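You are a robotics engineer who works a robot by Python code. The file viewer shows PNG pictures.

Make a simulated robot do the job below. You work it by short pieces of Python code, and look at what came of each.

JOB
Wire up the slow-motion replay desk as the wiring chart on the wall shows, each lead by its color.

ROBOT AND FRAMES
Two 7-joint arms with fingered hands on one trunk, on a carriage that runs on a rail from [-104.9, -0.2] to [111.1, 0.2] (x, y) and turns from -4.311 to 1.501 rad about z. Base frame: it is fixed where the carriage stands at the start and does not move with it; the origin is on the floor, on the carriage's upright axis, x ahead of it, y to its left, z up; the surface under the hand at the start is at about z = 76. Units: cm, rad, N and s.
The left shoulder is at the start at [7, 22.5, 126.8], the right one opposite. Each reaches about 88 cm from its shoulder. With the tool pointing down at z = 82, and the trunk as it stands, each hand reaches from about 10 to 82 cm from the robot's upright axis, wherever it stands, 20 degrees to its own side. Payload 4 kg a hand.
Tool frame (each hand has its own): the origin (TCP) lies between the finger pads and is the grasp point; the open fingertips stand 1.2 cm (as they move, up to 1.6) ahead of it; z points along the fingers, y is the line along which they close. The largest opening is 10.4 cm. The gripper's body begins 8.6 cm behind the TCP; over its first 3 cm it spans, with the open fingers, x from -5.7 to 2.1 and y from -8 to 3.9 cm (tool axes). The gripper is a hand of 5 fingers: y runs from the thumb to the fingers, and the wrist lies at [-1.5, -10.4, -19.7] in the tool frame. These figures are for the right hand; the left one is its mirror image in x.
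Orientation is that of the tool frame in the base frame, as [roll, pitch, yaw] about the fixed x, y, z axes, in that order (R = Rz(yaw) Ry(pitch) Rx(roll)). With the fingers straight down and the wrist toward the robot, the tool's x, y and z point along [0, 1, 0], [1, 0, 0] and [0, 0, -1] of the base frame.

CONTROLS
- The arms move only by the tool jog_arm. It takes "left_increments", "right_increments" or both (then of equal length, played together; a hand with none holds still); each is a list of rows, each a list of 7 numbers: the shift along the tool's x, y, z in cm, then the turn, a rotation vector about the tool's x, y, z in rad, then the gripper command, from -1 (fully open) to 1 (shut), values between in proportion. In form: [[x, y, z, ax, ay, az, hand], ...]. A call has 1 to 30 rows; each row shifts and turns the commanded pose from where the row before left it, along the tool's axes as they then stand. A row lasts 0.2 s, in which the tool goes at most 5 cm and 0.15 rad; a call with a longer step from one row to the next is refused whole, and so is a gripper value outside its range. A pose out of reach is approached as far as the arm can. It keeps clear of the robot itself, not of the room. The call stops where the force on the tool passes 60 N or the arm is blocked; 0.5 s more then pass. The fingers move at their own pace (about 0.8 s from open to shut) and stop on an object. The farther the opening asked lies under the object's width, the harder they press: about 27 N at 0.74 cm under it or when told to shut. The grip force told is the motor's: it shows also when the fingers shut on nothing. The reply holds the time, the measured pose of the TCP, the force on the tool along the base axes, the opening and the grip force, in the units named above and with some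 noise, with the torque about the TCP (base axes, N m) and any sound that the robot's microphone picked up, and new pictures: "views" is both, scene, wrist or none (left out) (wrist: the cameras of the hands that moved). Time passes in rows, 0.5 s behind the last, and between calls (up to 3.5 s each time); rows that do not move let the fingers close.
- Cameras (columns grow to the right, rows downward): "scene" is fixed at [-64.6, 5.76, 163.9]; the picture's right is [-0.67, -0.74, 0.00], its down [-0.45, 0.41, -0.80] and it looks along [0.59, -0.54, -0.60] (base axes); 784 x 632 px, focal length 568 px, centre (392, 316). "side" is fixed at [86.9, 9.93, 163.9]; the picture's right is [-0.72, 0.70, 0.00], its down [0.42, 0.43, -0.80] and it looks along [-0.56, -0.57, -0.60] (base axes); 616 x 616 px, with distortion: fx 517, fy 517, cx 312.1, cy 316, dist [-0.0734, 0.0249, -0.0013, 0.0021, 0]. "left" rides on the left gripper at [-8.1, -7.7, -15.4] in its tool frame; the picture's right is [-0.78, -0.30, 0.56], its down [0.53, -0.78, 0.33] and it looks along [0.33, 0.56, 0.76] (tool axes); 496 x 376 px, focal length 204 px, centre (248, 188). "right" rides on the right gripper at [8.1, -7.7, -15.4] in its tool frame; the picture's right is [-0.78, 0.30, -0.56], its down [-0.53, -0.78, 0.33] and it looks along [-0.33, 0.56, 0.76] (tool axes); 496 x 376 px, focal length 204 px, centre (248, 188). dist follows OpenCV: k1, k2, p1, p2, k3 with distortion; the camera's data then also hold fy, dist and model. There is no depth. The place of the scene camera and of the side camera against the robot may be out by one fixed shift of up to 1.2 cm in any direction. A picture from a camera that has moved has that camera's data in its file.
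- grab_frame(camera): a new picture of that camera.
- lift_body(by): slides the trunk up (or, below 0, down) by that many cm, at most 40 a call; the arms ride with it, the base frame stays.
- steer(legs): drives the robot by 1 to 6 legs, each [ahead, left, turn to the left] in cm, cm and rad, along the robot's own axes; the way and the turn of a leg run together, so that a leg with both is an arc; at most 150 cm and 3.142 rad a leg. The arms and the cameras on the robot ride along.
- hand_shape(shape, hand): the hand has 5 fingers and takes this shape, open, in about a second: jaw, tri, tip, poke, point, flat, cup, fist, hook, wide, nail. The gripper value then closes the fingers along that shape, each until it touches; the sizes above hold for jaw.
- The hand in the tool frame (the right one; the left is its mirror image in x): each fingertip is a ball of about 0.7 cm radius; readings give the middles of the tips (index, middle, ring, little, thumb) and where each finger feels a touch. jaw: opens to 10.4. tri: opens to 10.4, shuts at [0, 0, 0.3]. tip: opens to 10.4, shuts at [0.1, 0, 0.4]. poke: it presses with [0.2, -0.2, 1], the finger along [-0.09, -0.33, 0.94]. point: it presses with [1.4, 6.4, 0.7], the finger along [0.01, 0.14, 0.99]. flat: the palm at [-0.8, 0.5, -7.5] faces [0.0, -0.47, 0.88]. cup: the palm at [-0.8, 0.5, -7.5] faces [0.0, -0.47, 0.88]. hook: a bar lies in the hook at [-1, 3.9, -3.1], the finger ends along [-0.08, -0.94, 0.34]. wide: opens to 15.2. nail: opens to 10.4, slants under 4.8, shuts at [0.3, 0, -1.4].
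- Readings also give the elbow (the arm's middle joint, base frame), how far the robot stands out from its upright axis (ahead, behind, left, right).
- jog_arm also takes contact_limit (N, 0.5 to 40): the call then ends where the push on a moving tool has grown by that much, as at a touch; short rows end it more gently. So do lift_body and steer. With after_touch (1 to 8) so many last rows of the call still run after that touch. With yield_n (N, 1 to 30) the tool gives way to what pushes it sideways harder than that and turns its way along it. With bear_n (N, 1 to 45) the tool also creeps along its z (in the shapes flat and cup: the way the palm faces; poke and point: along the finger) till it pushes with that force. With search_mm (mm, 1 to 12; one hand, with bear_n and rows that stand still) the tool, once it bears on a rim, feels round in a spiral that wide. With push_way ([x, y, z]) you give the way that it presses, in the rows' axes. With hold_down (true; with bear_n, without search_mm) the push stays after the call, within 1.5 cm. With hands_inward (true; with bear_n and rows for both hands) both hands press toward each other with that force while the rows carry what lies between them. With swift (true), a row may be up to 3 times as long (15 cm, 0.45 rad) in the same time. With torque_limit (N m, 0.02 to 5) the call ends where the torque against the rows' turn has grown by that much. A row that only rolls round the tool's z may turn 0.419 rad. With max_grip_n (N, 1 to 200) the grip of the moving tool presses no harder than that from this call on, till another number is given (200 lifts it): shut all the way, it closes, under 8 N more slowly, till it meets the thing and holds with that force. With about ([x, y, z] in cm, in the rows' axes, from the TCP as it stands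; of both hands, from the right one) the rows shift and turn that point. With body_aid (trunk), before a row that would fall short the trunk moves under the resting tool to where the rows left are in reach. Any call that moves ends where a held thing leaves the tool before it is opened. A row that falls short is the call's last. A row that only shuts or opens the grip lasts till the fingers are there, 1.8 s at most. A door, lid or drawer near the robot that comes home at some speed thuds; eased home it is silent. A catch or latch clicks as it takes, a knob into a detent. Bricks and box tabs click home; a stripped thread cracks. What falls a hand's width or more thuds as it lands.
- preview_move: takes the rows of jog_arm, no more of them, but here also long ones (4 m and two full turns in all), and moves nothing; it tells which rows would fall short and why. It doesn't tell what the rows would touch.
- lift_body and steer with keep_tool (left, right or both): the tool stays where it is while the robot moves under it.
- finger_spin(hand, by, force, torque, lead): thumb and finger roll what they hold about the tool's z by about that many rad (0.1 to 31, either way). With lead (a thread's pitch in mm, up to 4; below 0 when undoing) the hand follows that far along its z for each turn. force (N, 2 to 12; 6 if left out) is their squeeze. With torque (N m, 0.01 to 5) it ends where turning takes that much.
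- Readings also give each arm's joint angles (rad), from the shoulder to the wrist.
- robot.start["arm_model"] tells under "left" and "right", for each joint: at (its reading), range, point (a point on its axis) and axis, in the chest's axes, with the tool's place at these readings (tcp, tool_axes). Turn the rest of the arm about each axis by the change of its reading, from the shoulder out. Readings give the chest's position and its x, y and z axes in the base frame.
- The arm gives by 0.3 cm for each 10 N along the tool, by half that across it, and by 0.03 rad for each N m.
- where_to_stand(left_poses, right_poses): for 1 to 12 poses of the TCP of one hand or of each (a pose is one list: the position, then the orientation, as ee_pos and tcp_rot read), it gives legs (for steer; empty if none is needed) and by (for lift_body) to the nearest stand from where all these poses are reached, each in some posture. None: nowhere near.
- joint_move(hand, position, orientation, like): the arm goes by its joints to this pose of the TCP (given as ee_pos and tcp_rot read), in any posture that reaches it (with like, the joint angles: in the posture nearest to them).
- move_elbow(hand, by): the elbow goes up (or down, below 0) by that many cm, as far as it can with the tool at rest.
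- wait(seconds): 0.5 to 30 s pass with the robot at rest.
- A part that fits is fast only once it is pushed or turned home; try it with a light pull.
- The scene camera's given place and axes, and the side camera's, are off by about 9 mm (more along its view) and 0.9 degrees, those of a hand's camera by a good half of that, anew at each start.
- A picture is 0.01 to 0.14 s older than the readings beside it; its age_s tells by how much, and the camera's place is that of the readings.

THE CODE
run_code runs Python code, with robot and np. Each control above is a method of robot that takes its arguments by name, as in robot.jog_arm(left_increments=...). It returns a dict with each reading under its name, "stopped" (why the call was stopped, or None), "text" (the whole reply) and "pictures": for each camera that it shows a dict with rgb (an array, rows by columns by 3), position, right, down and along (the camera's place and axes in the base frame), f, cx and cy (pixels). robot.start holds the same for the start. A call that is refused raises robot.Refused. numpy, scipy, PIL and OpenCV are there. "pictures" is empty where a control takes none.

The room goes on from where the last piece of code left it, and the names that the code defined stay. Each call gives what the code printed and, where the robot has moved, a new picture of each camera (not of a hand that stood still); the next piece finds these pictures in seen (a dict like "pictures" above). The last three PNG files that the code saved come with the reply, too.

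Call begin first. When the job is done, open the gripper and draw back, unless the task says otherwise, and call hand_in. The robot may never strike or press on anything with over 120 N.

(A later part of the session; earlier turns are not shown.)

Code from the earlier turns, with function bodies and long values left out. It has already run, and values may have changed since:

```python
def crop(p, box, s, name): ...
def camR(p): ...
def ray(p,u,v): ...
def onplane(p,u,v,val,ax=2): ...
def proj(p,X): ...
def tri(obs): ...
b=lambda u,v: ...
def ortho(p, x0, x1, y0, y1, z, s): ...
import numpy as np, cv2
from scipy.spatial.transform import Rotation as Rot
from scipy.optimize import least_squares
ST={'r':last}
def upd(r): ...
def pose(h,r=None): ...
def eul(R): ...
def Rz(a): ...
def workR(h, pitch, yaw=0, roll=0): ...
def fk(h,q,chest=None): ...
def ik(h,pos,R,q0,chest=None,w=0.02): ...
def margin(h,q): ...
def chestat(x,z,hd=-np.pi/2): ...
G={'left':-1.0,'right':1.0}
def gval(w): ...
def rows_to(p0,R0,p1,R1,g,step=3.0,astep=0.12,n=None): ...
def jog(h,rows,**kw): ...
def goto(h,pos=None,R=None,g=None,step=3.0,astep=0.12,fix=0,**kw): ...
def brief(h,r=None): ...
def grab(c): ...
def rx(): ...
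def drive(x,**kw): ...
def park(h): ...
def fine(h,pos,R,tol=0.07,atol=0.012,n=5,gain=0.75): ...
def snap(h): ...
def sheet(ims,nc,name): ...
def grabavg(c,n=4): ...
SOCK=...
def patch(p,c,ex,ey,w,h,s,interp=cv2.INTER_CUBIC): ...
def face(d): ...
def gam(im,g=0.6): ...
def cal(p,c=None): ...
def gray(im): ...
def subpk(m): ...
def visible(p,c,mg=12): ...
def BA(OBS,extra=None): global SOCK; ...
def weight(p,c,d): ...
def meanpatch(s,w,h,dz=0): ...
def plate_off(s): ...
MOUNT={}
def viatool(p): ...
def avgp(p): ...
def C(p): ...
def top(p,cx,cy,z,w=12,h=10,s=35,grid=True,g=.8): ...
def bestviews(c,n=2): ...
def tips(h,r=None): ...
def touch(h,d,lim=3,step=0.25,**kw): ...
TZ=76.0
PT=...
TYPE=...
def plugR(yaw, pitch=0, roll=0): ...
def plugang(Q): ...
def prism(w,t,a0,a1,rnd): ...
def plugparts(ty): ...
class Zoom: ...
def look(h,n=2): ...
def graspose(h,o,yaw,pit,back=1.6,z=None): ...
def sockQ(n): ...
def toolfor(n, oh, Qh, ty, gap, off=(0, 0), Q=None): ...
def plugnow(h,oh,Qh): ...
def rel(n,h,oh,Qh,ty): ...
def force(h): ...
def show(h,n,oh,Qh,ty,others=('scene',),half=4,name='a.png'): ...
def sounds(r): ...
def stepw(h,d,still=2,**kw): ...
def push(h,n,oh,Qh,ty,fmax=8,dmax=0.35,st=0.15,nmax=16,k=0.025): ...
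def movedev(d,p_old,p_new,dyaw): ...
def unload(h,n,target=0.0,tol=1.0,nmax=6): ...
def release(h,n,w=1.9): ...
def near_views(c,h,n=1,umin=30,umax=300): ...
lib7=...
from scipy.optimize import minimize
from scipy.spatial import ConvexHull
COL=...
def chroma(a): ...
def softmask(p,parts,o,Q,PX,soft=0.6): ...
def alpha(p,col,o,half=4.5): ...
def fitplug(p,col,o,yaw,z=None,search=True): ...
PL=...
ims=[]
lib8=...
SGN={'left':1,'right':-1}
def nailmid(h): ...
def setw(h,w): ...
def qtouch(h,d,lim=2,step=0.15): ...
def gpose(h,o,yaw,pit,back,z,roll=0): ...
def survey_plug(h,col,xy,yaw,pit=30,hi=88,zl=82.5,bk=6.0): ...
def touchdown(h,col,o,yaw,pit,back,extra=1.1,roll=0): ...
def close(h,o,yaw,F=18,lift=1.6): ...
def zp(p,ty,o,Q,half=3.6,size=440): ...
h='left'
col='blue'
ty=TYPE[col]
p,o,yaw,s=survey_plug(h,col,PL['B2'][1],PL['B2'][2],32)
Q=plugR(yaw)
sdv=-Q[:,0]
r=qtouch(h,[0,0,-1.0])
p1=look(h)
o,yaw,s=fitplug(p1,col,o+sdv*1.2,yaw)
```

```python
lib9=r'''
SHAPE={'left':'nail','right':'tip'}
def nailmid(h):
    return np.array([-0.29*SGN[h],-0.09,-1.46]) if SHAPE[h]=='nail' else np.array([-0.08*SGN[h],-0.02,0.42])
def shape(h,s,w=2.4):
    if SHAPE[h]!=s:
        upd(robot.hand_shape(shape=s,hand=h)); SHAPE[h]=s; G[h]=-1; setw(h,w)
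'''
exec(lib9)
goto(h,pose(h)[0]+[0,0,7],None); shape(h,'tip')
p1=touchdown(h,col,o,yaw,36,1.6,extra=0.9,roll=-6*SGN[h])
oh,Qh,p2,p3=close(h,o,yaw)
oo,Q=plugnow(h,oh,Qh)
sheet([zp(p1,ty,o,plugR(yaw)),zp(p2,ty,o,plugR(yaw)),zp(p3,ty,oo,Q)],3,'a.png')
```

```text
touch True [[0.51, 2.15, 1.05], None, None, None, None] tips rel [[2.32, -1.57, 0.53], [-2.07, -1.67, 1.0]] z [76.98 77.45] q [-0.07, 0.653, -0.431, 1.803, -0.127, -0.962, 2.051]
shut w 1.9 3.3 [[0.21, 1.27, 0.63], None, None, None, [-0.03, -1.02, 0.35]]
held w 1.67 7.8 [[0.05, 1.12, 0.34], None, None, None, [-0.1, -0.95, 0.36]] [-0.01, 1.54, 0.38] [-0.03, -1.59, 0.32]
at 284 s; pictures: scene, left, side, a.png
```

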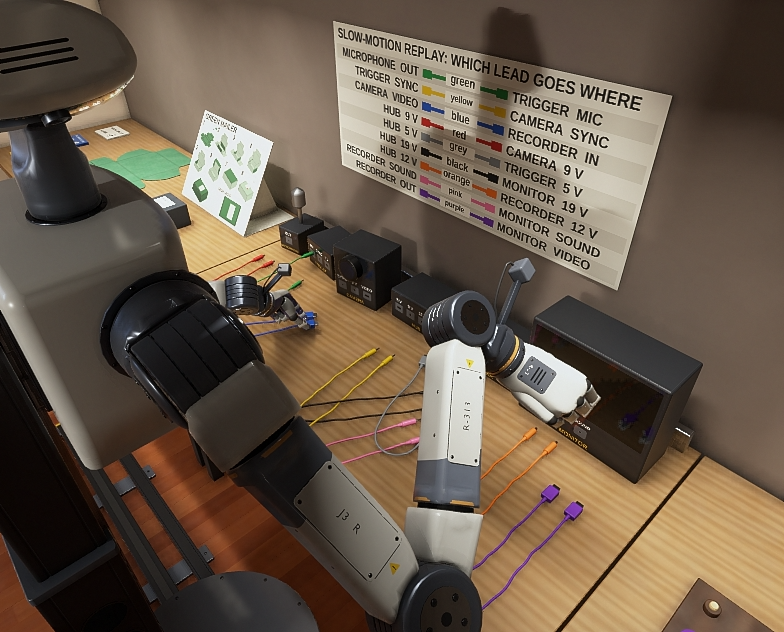

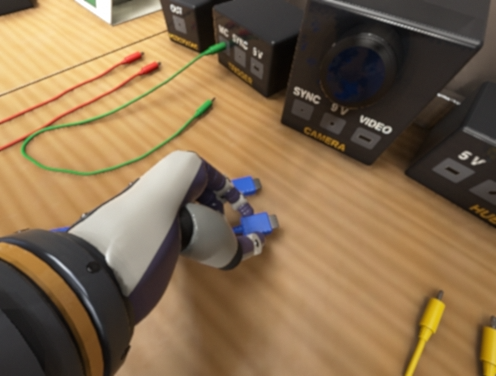

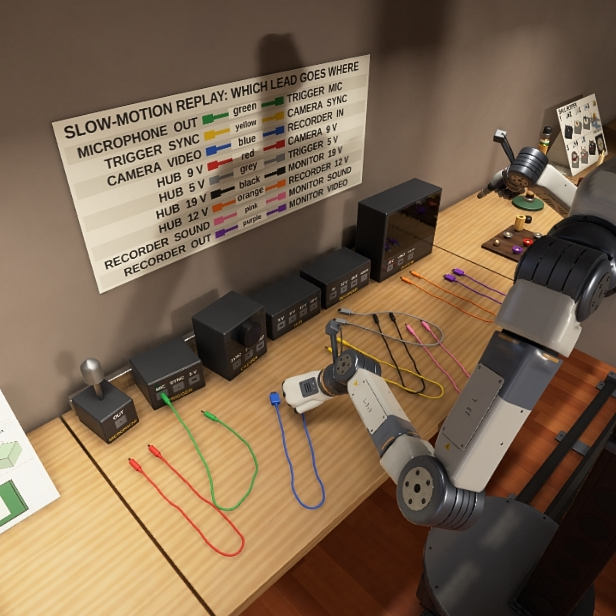

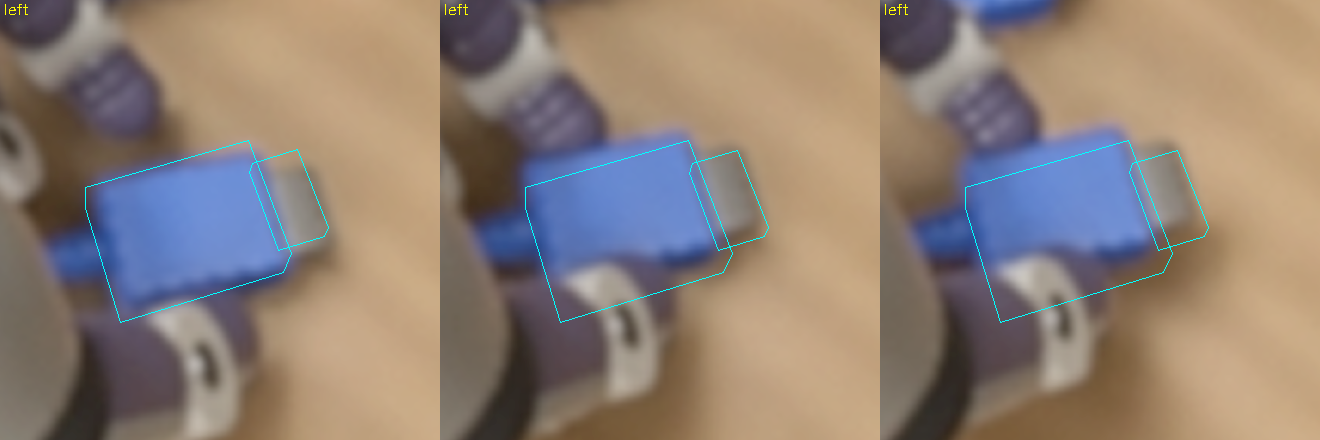

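```python
lib10=r'''
def laydown(h,xy,yaw,pit,back,w,lift=3.0):
    p0,R0=pose(h); t,R=gpose(h,[xy[0],xy[1],76.5],yaw,pit,back,77.0+lift)
    if p0[2]<t[2]-0.3: goto(h,[p0[0],p0[1],t[2]],R0,step=1)
    goto(h,t,R,step=1.5,astep=0.08); goto(h,t-[0,0,lift-1.0],R,step=0.7)
    r=qtouch(h,[0,0,-1.8]); print('laid',bool(r['stopped']),tips(h)[[0,4],2])
    setw(h,w); goto(h,pose(h)[0]+[0,0,3],None,step=1)
'''
exec(lib10)
laydown(h,(20.5,-64),0,36,1.6,2.9)
p,o,yaw,s=survey_plug(h,col,PL['B1'][1],PL['B1'][2],36)
sheet([zp(p,ty,o,plugR(yaw))],1,'a.png')
```

```text
laid True [77.15 77.19]
fit [ 35.73 -60.09  76.45] -13.5 0.96
at 297 s; pictures: scene, left, side, a.png
```

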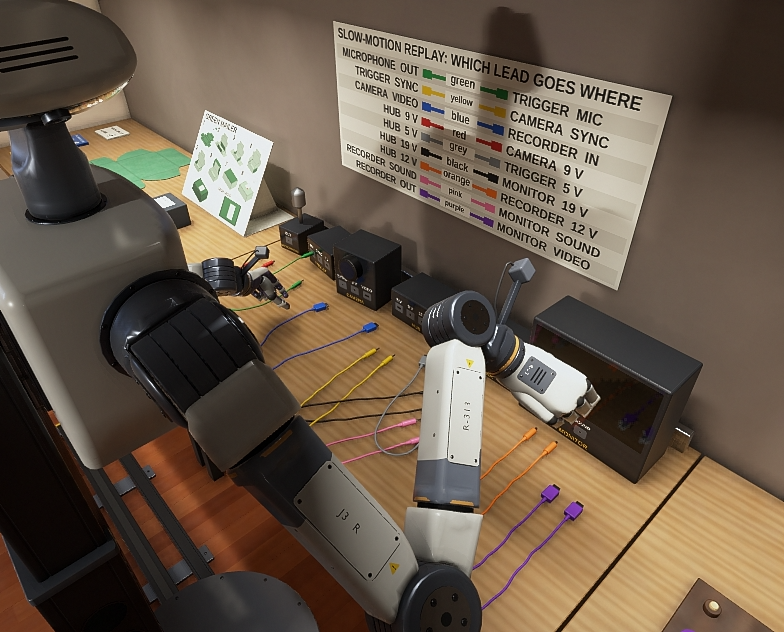

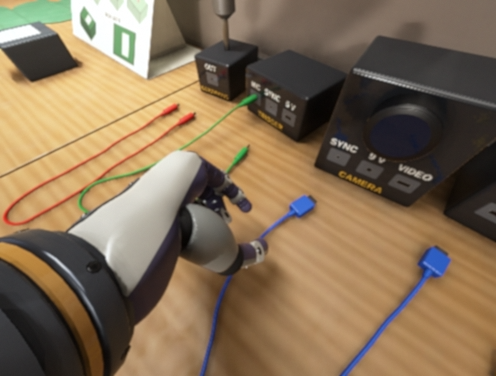

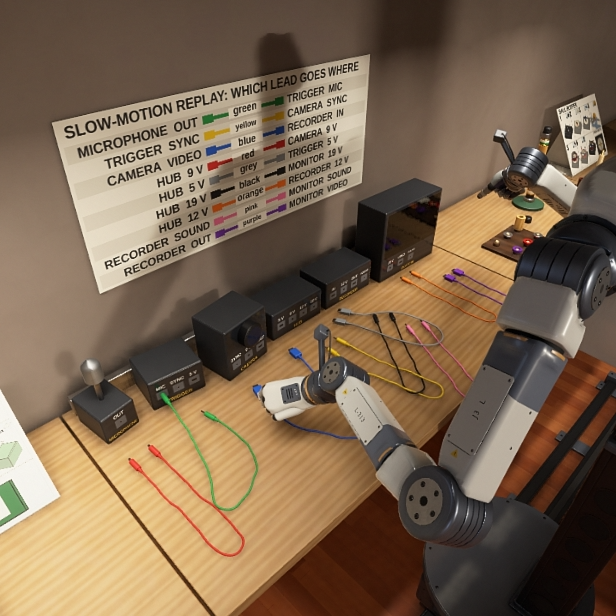

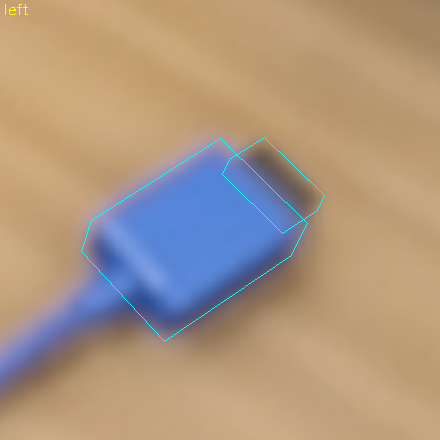

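```python
p,o,yaw,s=survey_plug(h,col,o,yaw,40,zl=81.5,bk=5.5)
p1=touchdown(h,col,o,yaw,40,1.7,extra=0.9)
oh,Qh,p2,p3=close(h,o,yaw)
oo,Q=plugnow(h,oh,Qh)
sheet([zp(p1,ty,o,plugR(yaw)),zp(p2,ty,o,plugR(yaw)),zp(p3,ty,oo,Q)],3,'a.png')
```

```text
fit [ 35.82 -60.22  76.45] -12.6 0.97
touch True [None, None, None, None, [0.53, -2.53, 1.17]] tips rel [[2.27, -1.88, 0.41], [-2.26, -1.77, 0.58]] z [76.86 77.03] q [0.103, 0.473, -0.372, 1.525, -0.379, -1.023, 2.208]
shut w 2.11 4.7 [[0.0, 0.98, 0.25], None, None, None, [0.09, -1.39, 0.61]]
held w 1.75 7.9 [[-0.18, 0.96, 0.42], None, None, None, [-0.11, -1.11, 0.34]] [-0.1, 1.55, 0.44] [0.01, -1.58, 0.33]
at 313 s; pictures: scene, left, side, a.png
```

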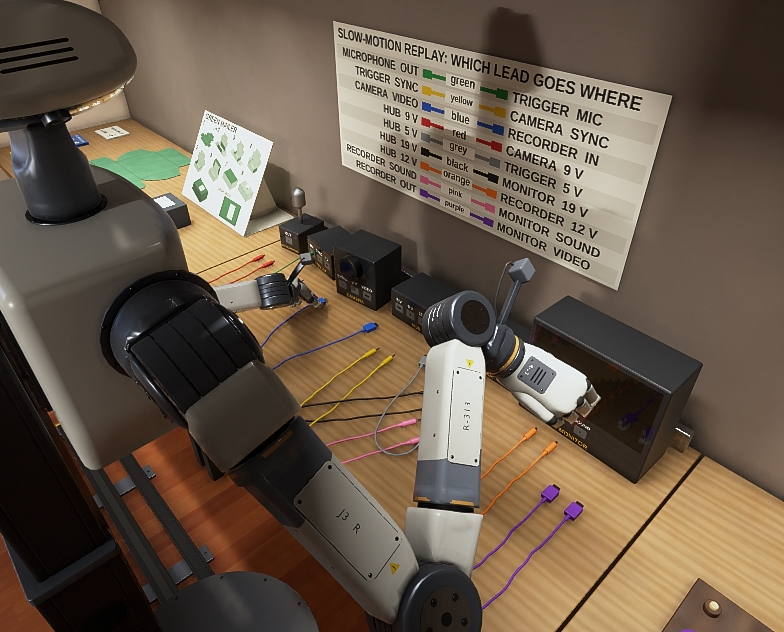

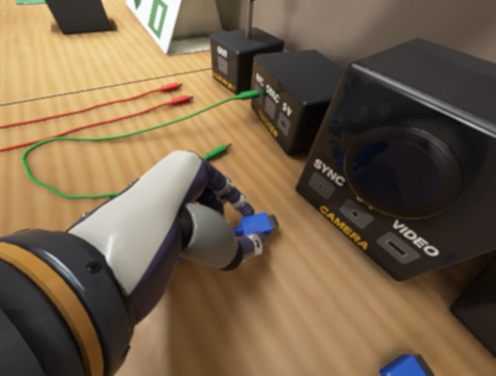

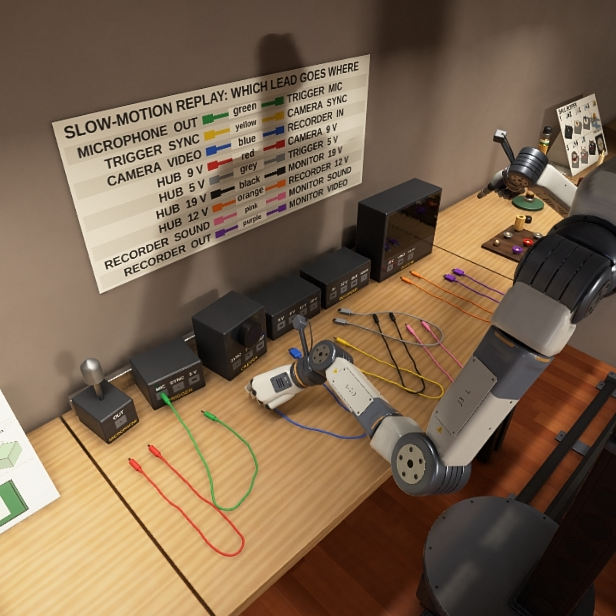

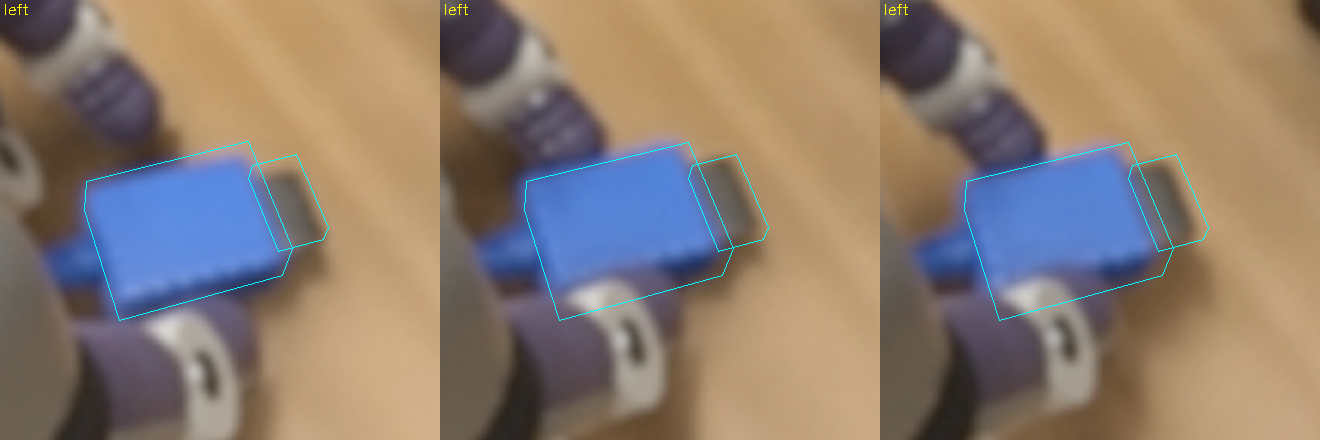

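```python
lib11=r'''
def capmask(p,a,b,rad,PX):
    m=np.zeros(len(PX),bool)
    for s in np.linspace(0,1,10):
        X=a+(b-a)*s; uv=proj(p,X)[0]; m|=np.linalg.norm(PX-uv,axis=1)<rad*p['f']/((X-p['position'])@p['along'])
    return m
def fithand(h,p,col,oh,Qh,sig=(.1,.2,.07,3,3,3),ymid=True):
    ty=TYPE[col]; o,Q=plugnow(h,oh,Qh); t,R=pose(h); ft=np.array(ST['r'][h+'_fingertips'])
    PX,A=alpha(p,col,o-Q[:,1]*1.0,3.6); pp=plugparts(ty); parts=pp if col in('grey','black') else [pp[0],pp[2]]
    th,ix=t+R@ft[4],t+R@ft[0]
    if SHAPE[h]=='tip': occ=capmask(p,th+R@[0,0,.15],th+R@[0,-.5,-3],1.0,PX)|capmask(p,th+R@[0,-1,-3],th+R@[0,-2,-7],1.6,PX); dI=R@[0,1.8,-2.5]
    else: occ=capmask(p,th,th+R@[0,-3,-.5],.9,PX)|capmask(p,th+R@[-SGN[h]*.6,-2.8,-4],th+R@[0,-2,-8],1.6,PX); dI=R@[0,3,-.6]
    if col in('grey','black','purple'): occ|=capmask(p,ix,ix+dI,.8,PX)&(softmask(p,parts,o,Q,PX)<.5)
    occ|=((PX-proj(p,o-Q[:,1]*(PT[ty]['L']+.3))[0])@(proj(p,o)[0]-proj(p,o-Q[:,1])[0]))<0
    PX,A=PX[~occ],A[~occ]; sig=np.array(sig,float); piv=o-Q[:,1]*1.7
    def mk(x):
        x=x*sig; Rr=Rot.from_rotvec(np.radians(Q[:,2]*x[3]+np.cross(Q[:,1],Q[:,2])*x[4]+Q[:,1]*x[5])).as_matrix()
        return piv+Q@x[:3]+Rr@(o-piv),Rr@Q
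    ym=(ft[0][1]+ft[4][1])/2+0.04
    def f(x):
        o2,Q2=mk(x); r=[0.7*(softmask(p,parts,o2,Q2,PX)-A),x]
        if ymid: r.append([((R.T@(o2-Q2[:,1]*1.7-t))[1]-ym)/0.1])
        return np.concatenate(r)
    s=least_squares(f,np.zeros(6),diff_step=None,x_scale=1.0,max_nfev=30); o2,Q2=mk(s.x)
    print('inhand d(side,fwd,up,yaw,pitch,roll)',(s.x*sig).round(2),'tip shift',Q.T@(o2+Q2[:,1]*PT[ty]['pl']-o-Q[:,1]*PT[ty]['pl']))
    return R.T@(o2-t),R.T@Q2
def present(h,n,oh,Qh,ty,gap=0.7,off=(0,0),Q=None,pre=3.0):
    t,R=toolfor(n,oh,Qh,ty,pre,off,Q); p0,R0=pose(h)
    if p0[2]<t[2]-0.3: goto(h,[p0[0],p0[1],t[2]],R0,step=0.8)
    r=goto(h,t,R,step=1.0,astep=0.07)
    if r['stopped']: return
    t,R=toolfor(n,oh,Qh,ty,gap,off,Q); r=goto(h,t,R,step=0.6,contact_limit=4)
    if r['stopped']: return
    fine(h,t,R)
'''
exec(lib11)
oh,Qh=fithand(h,p3,col,oh,Qh); n='cvid'
present(h,n,oh,Qh,ty)
Z=show(h,n,oh,Qh,ty,('scene','side')); brief(h); print(rel(n,h,oh,Qh,ty),plugang(plugnow(h,oh,Qh)[1]))
```

```text
inhand d(side,fwd,up,yaw,pitch,roll) [ 0.11 -0.1   0.05 -0.44 -1.72 -0.58] tip shift [ 0.1  -0.1  -0.03]
ee_pos: [27.29, -64.51, 80.4] | tcp_rot: [3.131, 0.729, 1.722] | wrist_force: [-0.7, 0.8, 0.0] | mean force: [-0.32, 0.53, -0.3] | moment: [0.0, 0.0, -0.03] | gripper_width: 1.75 | grip_force: 8.3 | touch: [[-0.02, 1.01, 0.38], -, -, -, [-0.02, -1.11, 0.24]] | joint angles: [0.417, 0.127, -0.478, 1.225, -0.641, -1.428, 2.463]
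[ 0.07 -0.61  0.05] [ 8.62 -0.17 -0.01]
at 321 s; pictures: scene, left, side, a.png
```

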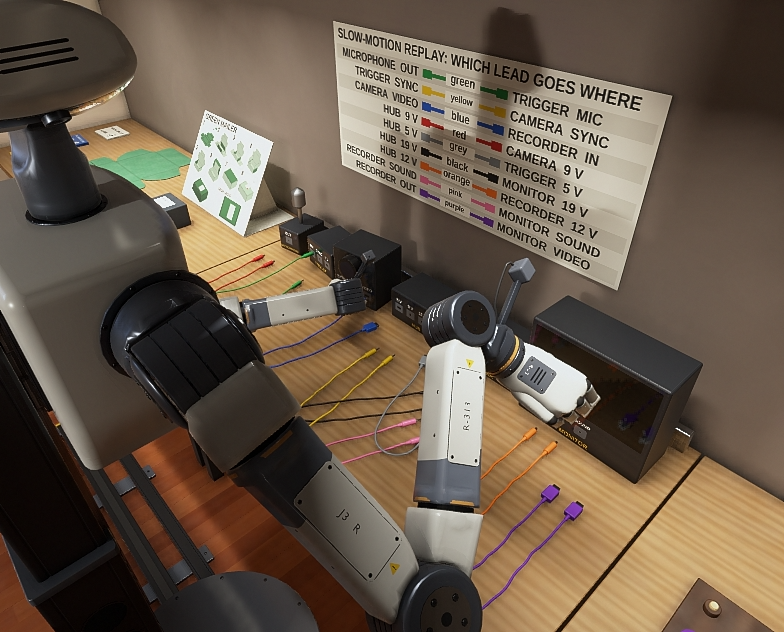

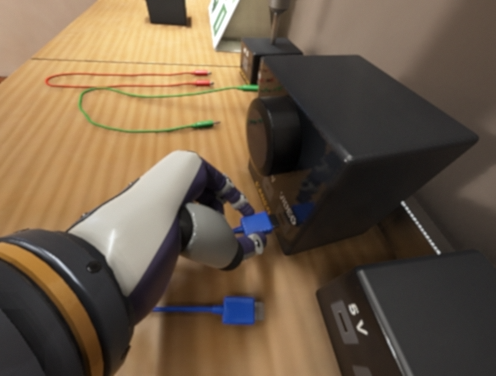

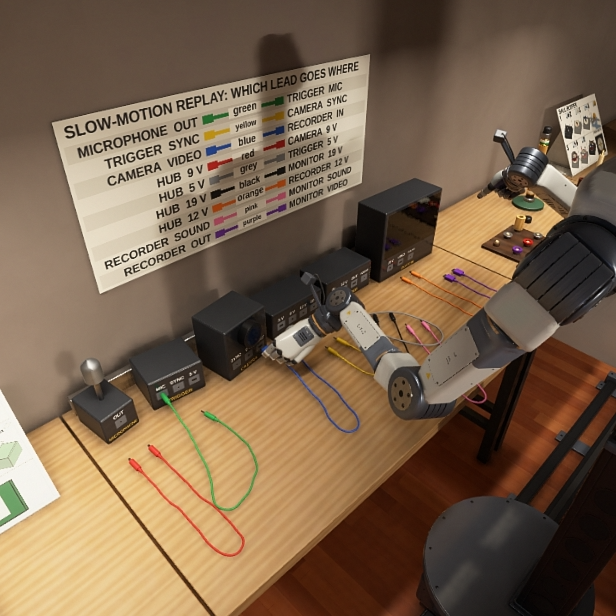

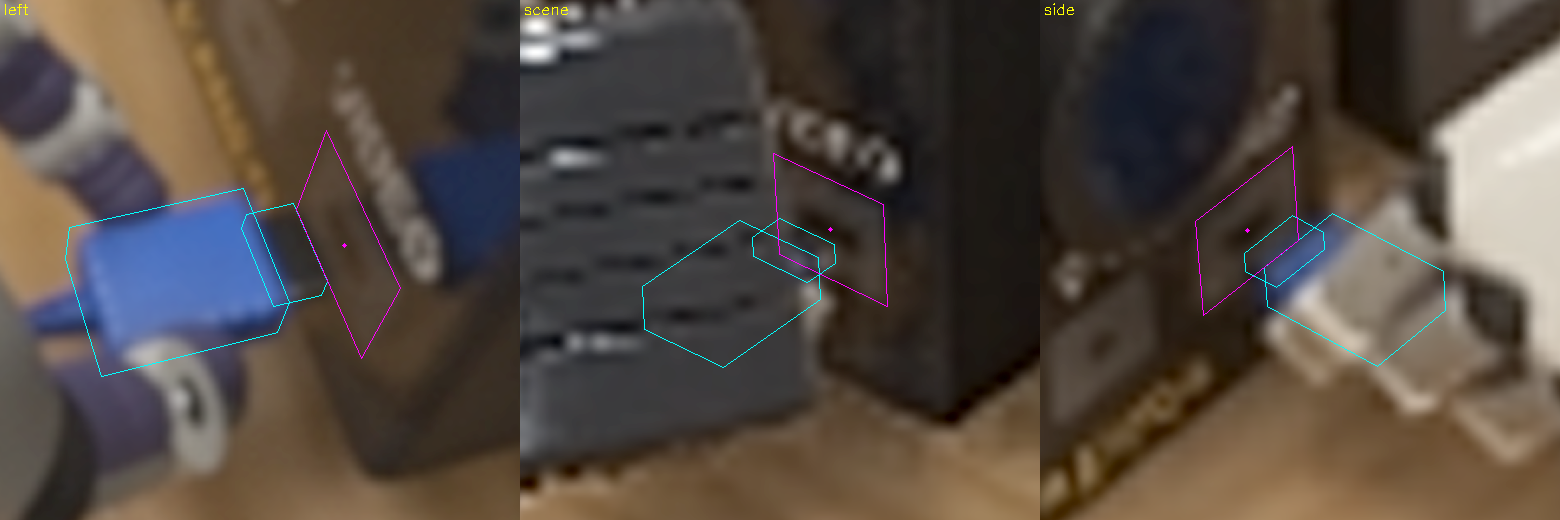

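```python
Qs=sockQ(n)
r=qtouch(h,Qs[:,1]*1.4,3,0.12); print(bool(r['stopped']),rel(n,h,oh,Qh,ty))
Z=show(h,n,oh,Qh,ty,('side',),half=3); print(Qs.T@force(h),rel(n,h,oh,Qh,ty)); brief(h)
sheet([z.im for z in Z],2,'b.png')
```

```text
True [ 0.2  -0.04  0.1 ]
[ 0.68 -1.67 -0.36] [0.02 0.03 0.12]
ee_pos: [27.34, -65.15, 80.47] | tcp_rot: [3.131, 0.729, 1.722] | wrist_force: [-0.5, 0.5, -0.3] | mean force: [0.42, 1.75, -0.36] | moment: [0.03, 0.0, 0.02] | gripper_width: 1.72 | grip_force: 8.1 | touch: [[-0.05, 1.02, 0.36], -, -, -, [-0.07, -1.11, 0.32]] | joint angles: [0.436, 0.12, -0.473, 1.196, -0.639, -1.415, 2.463]
at 323 s; pictures: scene, left, side, a.png, b.png
```

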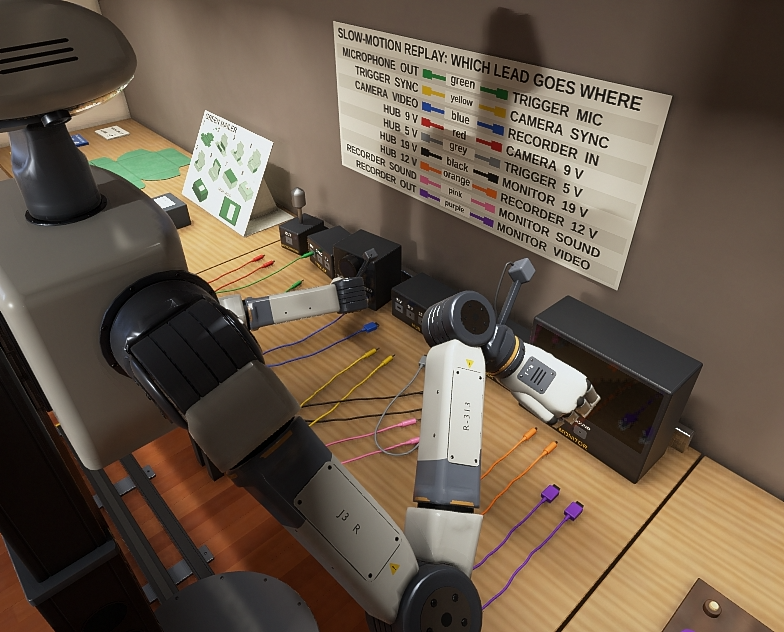

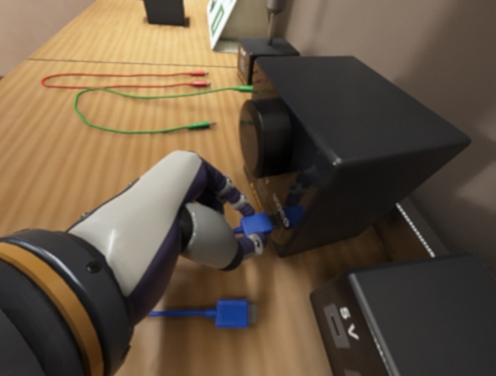

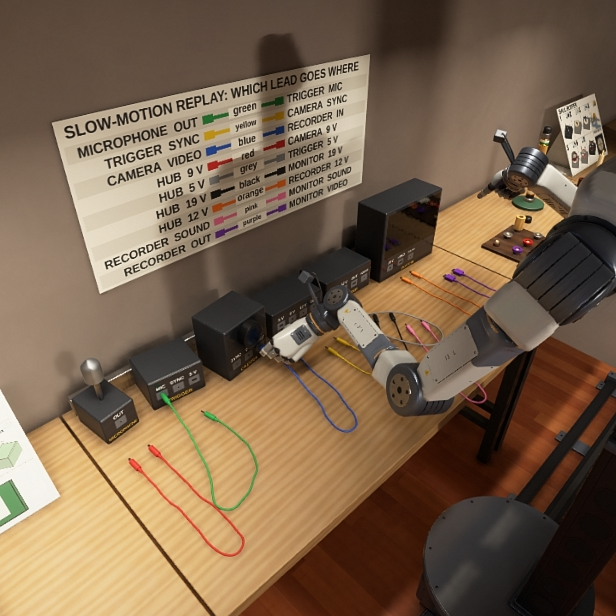

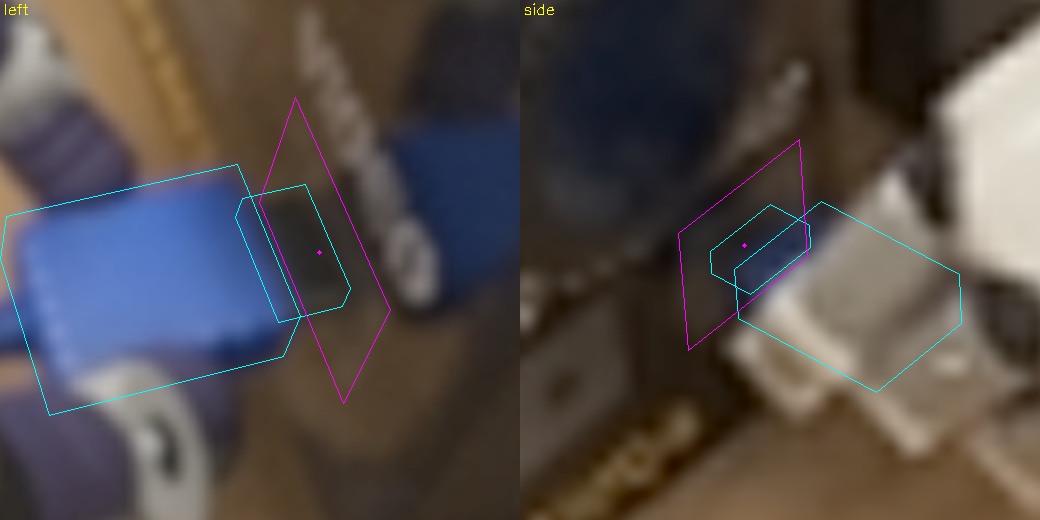

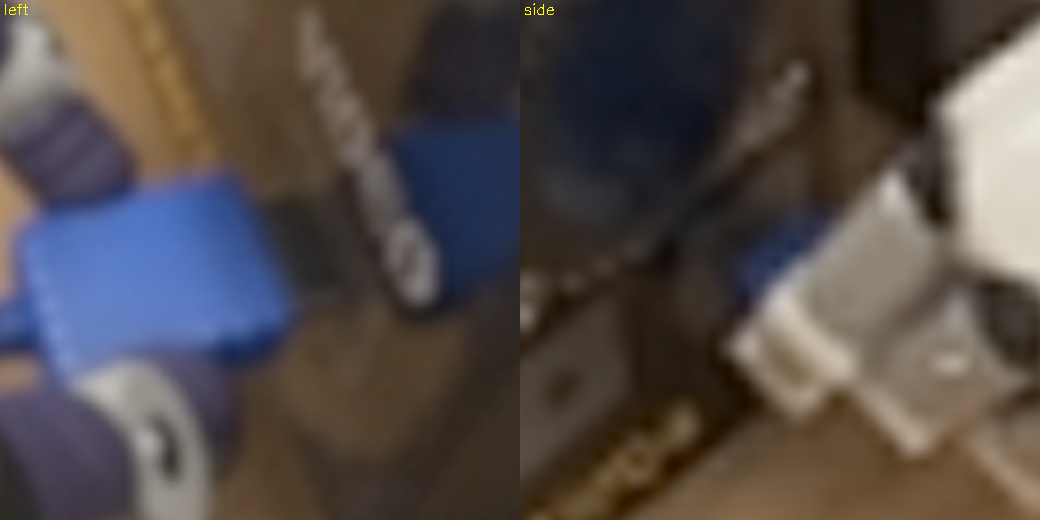

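```python
def probe(h,n,oh,Qh,ty,off,lim=3,gap=0.25,depth=0.75):
    Qs=sockQ(n); e=rel(n,h,oh,Qh,ty)
    if e[1]>-gap+0.08: stepw(h,Qs[:,1]*(-gap-e[1]),1)
    t,R=toolfor(n,oh,Qh,ty,gap,off,plugnow(h,oh,Qh)[1]); fine(h,t,R,tol=0.05,n=6); e0=rel(n,h,oh,Qh,ty)
    r=qtouch(h,Qs[:,1]*(depth-e0[1]),lim,0.12); st=bool(r['stopped']); upd(robot.wait(seconds=0.5))
    e=rel(n,h,oh,Qh,ty); print('probe',off,'from',e0,'to',e,'F',Qs.T@force(h),st,sounds(r)); return e
e=probe(h,n,oh,Qh,ty,(0.15,0.08))
if e[1]<0.2: e=probe(h,n,oh,Qh,ty,(0.1,-0.1))
if e[1]<0.2: e=probe(h,n,oh,Qh,ty,(0.05,0.28))
Z=show(h,n,oh,Qh,ty,('side',),half=3); brief(h)
```

```text
probe (0.15, 0.08) from [ 0.15 -0.22  0.01] to [0.17 0.07 0.13] F [-0.79 -1.23 -0.18] True []
probe (0.1, -0.1) from [ 0.1  -0.28 -0.06] to [ 0.12  0.16 -0.13] F [-0.6  -0.29  0.41] True []
probe (0.05, 0.28) from [ 0.04 -0.27  0.26] to [-0.   -0.11  0.37] F [-0.02 -1.16 -0.18] True []
ee_pos: [27.3, -65.02, 80.7] | tcp_rot: [3.132, 0.729, 1.723] | wrist_force: [-0.4, 0.6, -0.4] | mean force: [-0.03, 1.55, -0.34] | moment: [-0.01, 0.02, -0.03] | gripper_width: 1.55 | grip_force: 8.1 | touch: [[-0.11, 1.06, 0.41], -, -, -, [-0.1, -1.12, 0.3]] | joint angles: [0.429, 0.115, -0.461, 1.21, -0.649, -1.421, 2.449]
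at 341 s; pictures: scene, side, a.png
```

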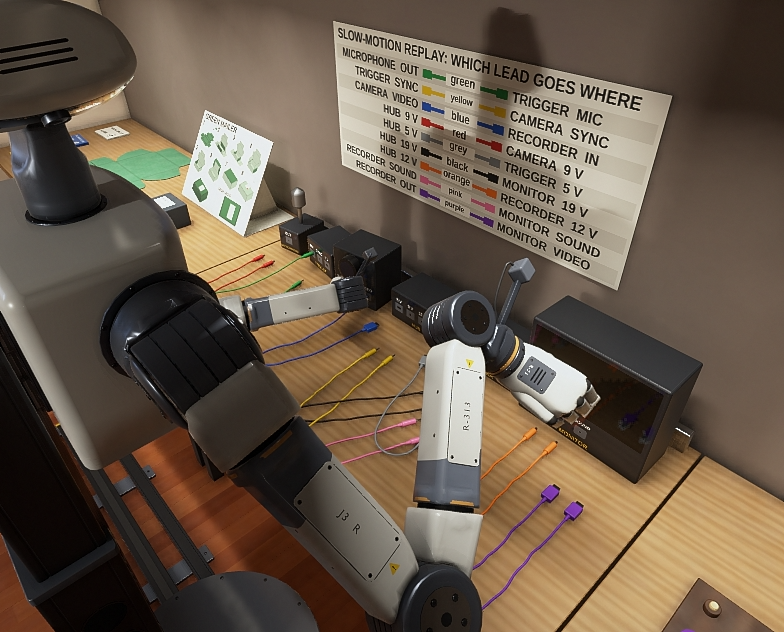

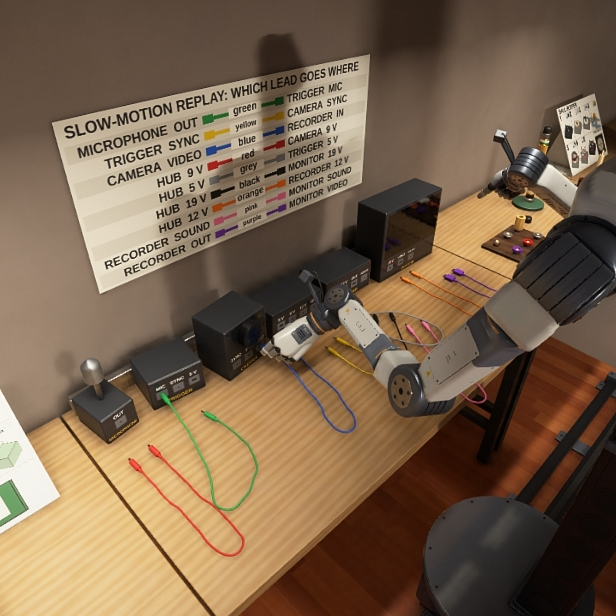

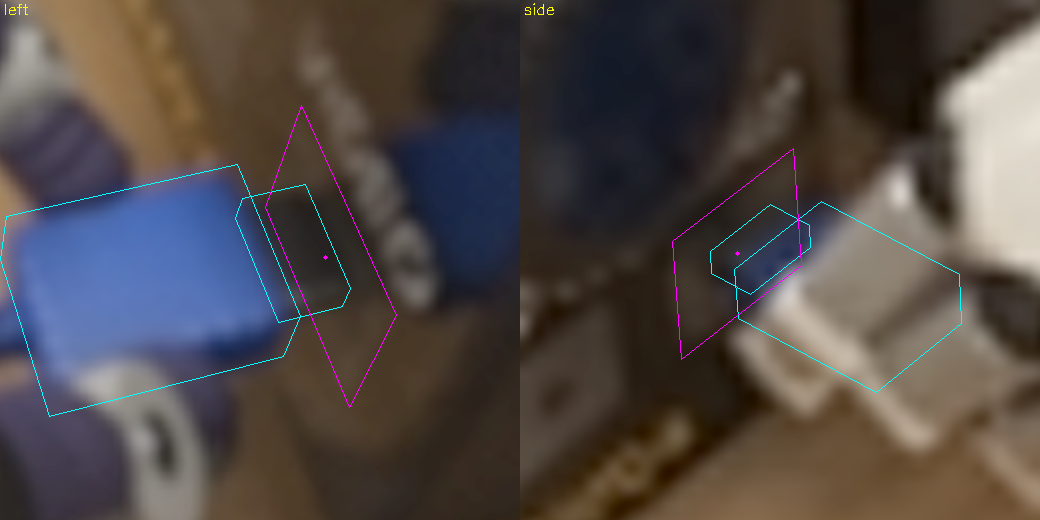

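```python
e=probe(h,n,oh,Qh,ty,(0.08,-0.04))
push(h,n,oh,Qh,ty,fmax=9,dmax=0.5,nmax=8)
Z=show(h,n,oh,Qh,ty,('side',),half=3); brief(h)
```

```text
probe (0.08, -0.04) from [ 0.26 -0.24  0.11] to [-0.02  0.14  0.04] F [-0.26 -1.06 -0.18] True []
 rel [0.3  0.01 0.21] F [ 1.04 -3.72 -0.17] w 1.48 17.8 
 rel [0.01 0.16 0.2 ] F [-1.53 -4.43 -0.16] w 1.59 17.9 
 rel [0.09 0.3  0.28] F [-1.8  -6.53  0.01] w 1.59 17.8 
 rel [-0.07  0.4   0.35] F [-1.42 -7.95  0.16] w 1.58 17.7 
 rel [-0.08  0.45  0.38] F [-0.82 -8.56  0.54] w 1.58 18.2 
 rel [0.08 0.41 0.27] F [ 0.43 -9.09  0.74] w 1.57 18.1 
ee_pos: [27.43, -65.52, 80.61] | tcp_rot: [3.13, 0.734, 1.73] | wrist_force: [-1.4, 9.1, 0.6] | mean force: [-1.11, 9.82, 0.68] | moment: [0.01, 0.0, 0.01] | gripper_width: 1.57 | grip_force: 18.2 | touch: [[-0.19, 1.05, 0.33], -, -, -, [0.01, -1.11, 0.28]] | joint angles: [0.449, 0.103, -0.456, 1.164, -0.66, -1.403, 2.464]
at 353 s; pictures: scene, left, side, a.png
```

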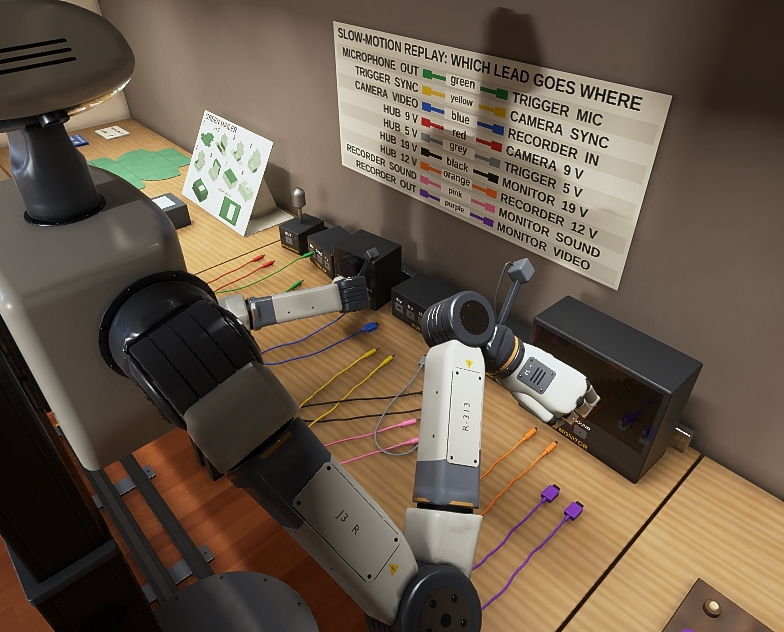

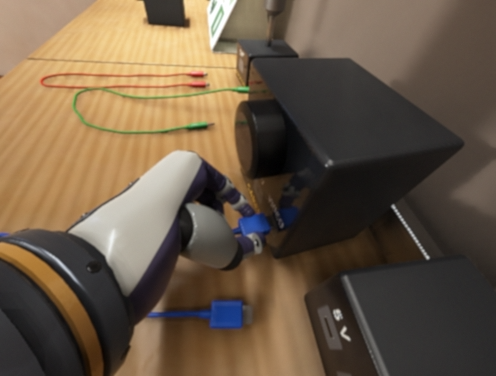

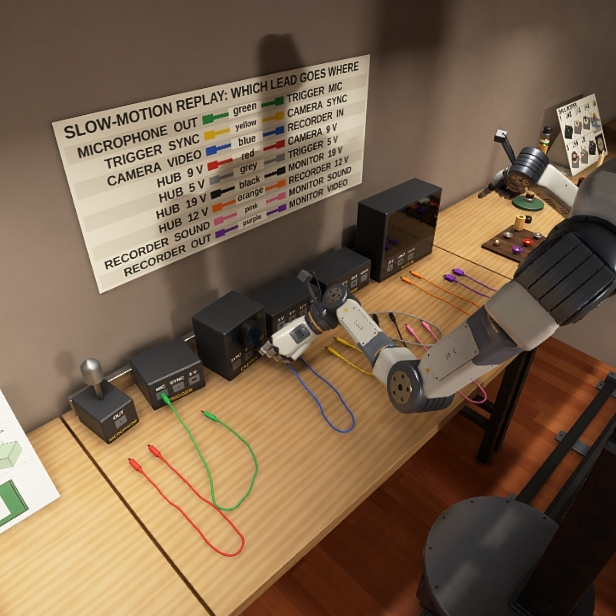

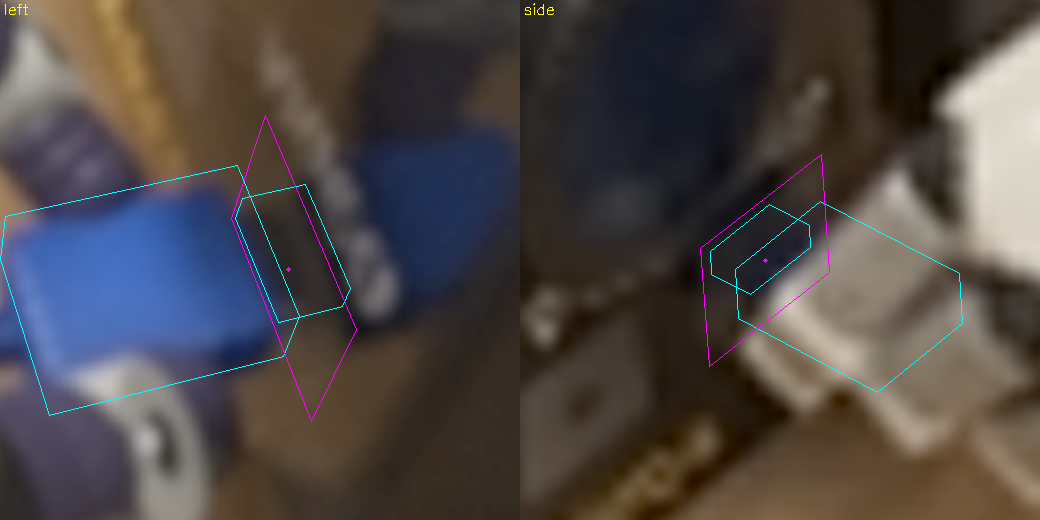

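```python
lib12=r'''
FKB={}
def fkreset(h):
    FKB[h]=dict(chest=(np.array(ST['r']['chest position']),np.array(ST['r']['chest axes']).T),d=[])
def est(h,verbose=False):
    t,R=pose(h); p=robot.grab_frame(camera=h)['pictures'][h]; tc=np.array(p['position'])-R@MOUNT[h][0]
    if h not in FKB: fkreset(h)
    B=FKB[h]; tf=fk(h,np.array(ST['r'][h+'_joint angles']),B['chest'])[0]; m=(t+tc)/2
    if B['d'] and np.linalg.norm(m-tf-np.mean(B['d'],0))>0.6: B['d']=[]
    if not B['d'] or np.linalg.norm(m-tf-B['d'][-1])>0.04: B['d']=(B['d']+[m-tf])[-10:]
    tf=tf+np.mean(B['d'],0); e=(t+tc+tf)/3
    if verbose: print('   src',t-e,tc-e,tf-e)
    return e,R
def rel2(n,h,oh,Qh,ty,verbose=False):
    t,R=est(h,verbose); tip=t+R@(oh+Qh[:,1]*PT[ty]['pl']); return sockQ(n).T@(tip-SOCK[n])
'''
exec(lib12)
fkreset(h); print(rel2(n,h,oh,Qh,ty,True))
for d in ([0,-0.2,-0.1],[0,0,-0.1],[0,0,-0.1]):
    stepw(h,Qs@np.array(d),3); print(rel2(n,h,oh,Qh,ty,True),Qs.T@force(h))
Z=show(h,n,oh,Qh,ty,('side',),half=3); brief(h)
```

```text
src [-0.03  0.06 -0.  ] [ 0.03 -0.06  0.  ] [0. 0. 0.]
[0.11 0.47 0.27]
   src [ 0.03  0.06 -0.03] [-0.02 -0.07 -0.02] [-0.01  0.01  0.05]
[0.04 0.44 0.11] [-0.07 -5.78  0.83]
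   src [-0.06  0.    0.02] [-0.    0.02 -0.03] [ 0.06 -0.02  0.01]
[0.09 0.41 0.02] [-0.23 -6.23  1.81]
   src [ 0.05  0.   -0.05] [-0.04  0.01  0.06] [-0.01 -0.01 -0.02]
[ 0.05  0.43 -0.01] [-0.69 -6.33  3.16]
ee_pos: [27.46, -65.54, 80.27] | tcp_rot: [3.133, 0.739, 1.73] | wrist_force: [-1.7, 5.3, 3.4] | mean force: [-1.42, 6.5, 3.2] | moment: [0.01, -0.03, -0.01] | gripper_width: 1.57 | grip_force: 18.2 | touch: [[-0.14, 1.03, 0.44], -, -, -, [-0.11, -0.99, 0.27]] | joint angles: [0.445, 0.103, -0.456, 1.161, -0.663, -1.393, 2.471]
at 357 s; pictures: scene, side, a.png
```

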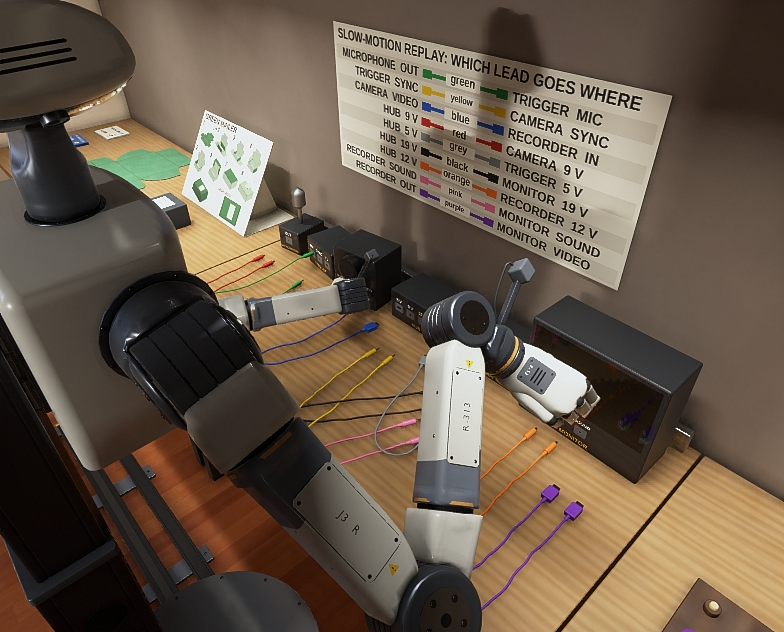

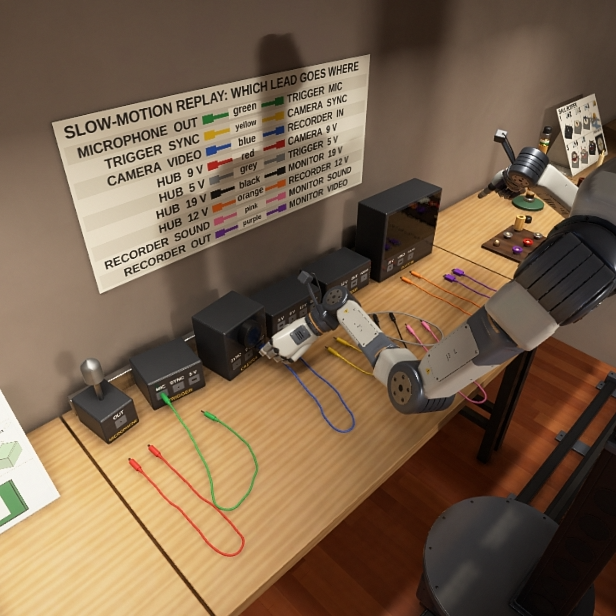

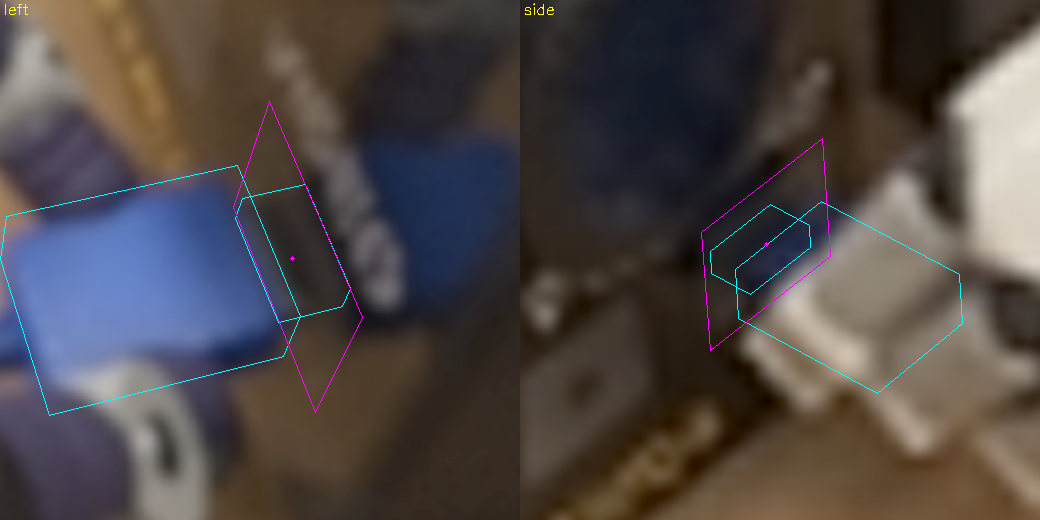

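```python
lib13=r'''
def push(h,n,oh,Qh,ty,fmax=8,dmax=0.35,st=0.15,nmax=16,k=0.04,quiet=False):
    Qs=sockQ(n); F=Qs.T@force(h); snd=[]; log=[]
    for i in range(nmax):
        lat=np.array([F[0],0,F[2]]); lat=np.sign(lat)*np.maximum(abs(lat)-0.4,0); d=np.clip(lat*k,-.1,.1); d[1]=st if abs(lat).max()<2 else st*.4
        r=stepw(h,Qs@d,3); F=Qs.T@force(h); s=sounds(r); snd+=s; e=rel2(n,h,oh,Qh,ty)
        log.append('[%.2f %.2f %.2f|%.1f %.1f %.1f]%s'%(*e,*F,s if s else ''))
        if r['stopped'] or -F[1]>fmax or e[1]>PT[ty]['pl']+dmax or s: break
    print(' '.join(log),'w',r[h+'_gripper_width'],r[h+'_grip_force'])
    return snd
'''
exec(lib13)
stepw(h,[0,0,0.15],3,max_grip_n=24); print(rel2(n,h,oh,Qh,ty),Qs.T@force(h))
push(h,n,oh,Qh,ty,fmax=17,dmax=0.9,nmax=12)
Z=show(h,n,oh,Qh,ty,('side',),half=3); brief(h)
```

```text
[-0.01  0.48  0.02] [-0.73 -5.5   0.86]
[0.04 0.58 0.05|-0.7 -8.4 1.2] [0.08 0.55 0.13|0.0 -10.6 1.5] [-0.00 0.75 0.14|-0.1 -11.3 1.5] [0.02 0.92 0.09|-0.7 -10.1 1.5]['heard: snap'] w 1.46 23.2
ee_pos: [27.48, -65.99, 80.4] | tcp_rot: [3.132, 0.736, 1.73] | wrist_force: [-2.2, 9.8, 1.1] | mean force: [-2.15, 9.43, 1.6] | moment: [0.01, 0.01, -0.02] | gripper_width: 1.46 | grip_force: 24.0 | touch: [[-0.07, 0.96, 0.46], -, -, -, [-0.06, -1.15, 0.37]] | joint angles: [0.461, 0.099, -0.452, 1.141, -0.66, -1.389, 2.466]
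at 362 s; pictures: scene, left, side, a.png
```

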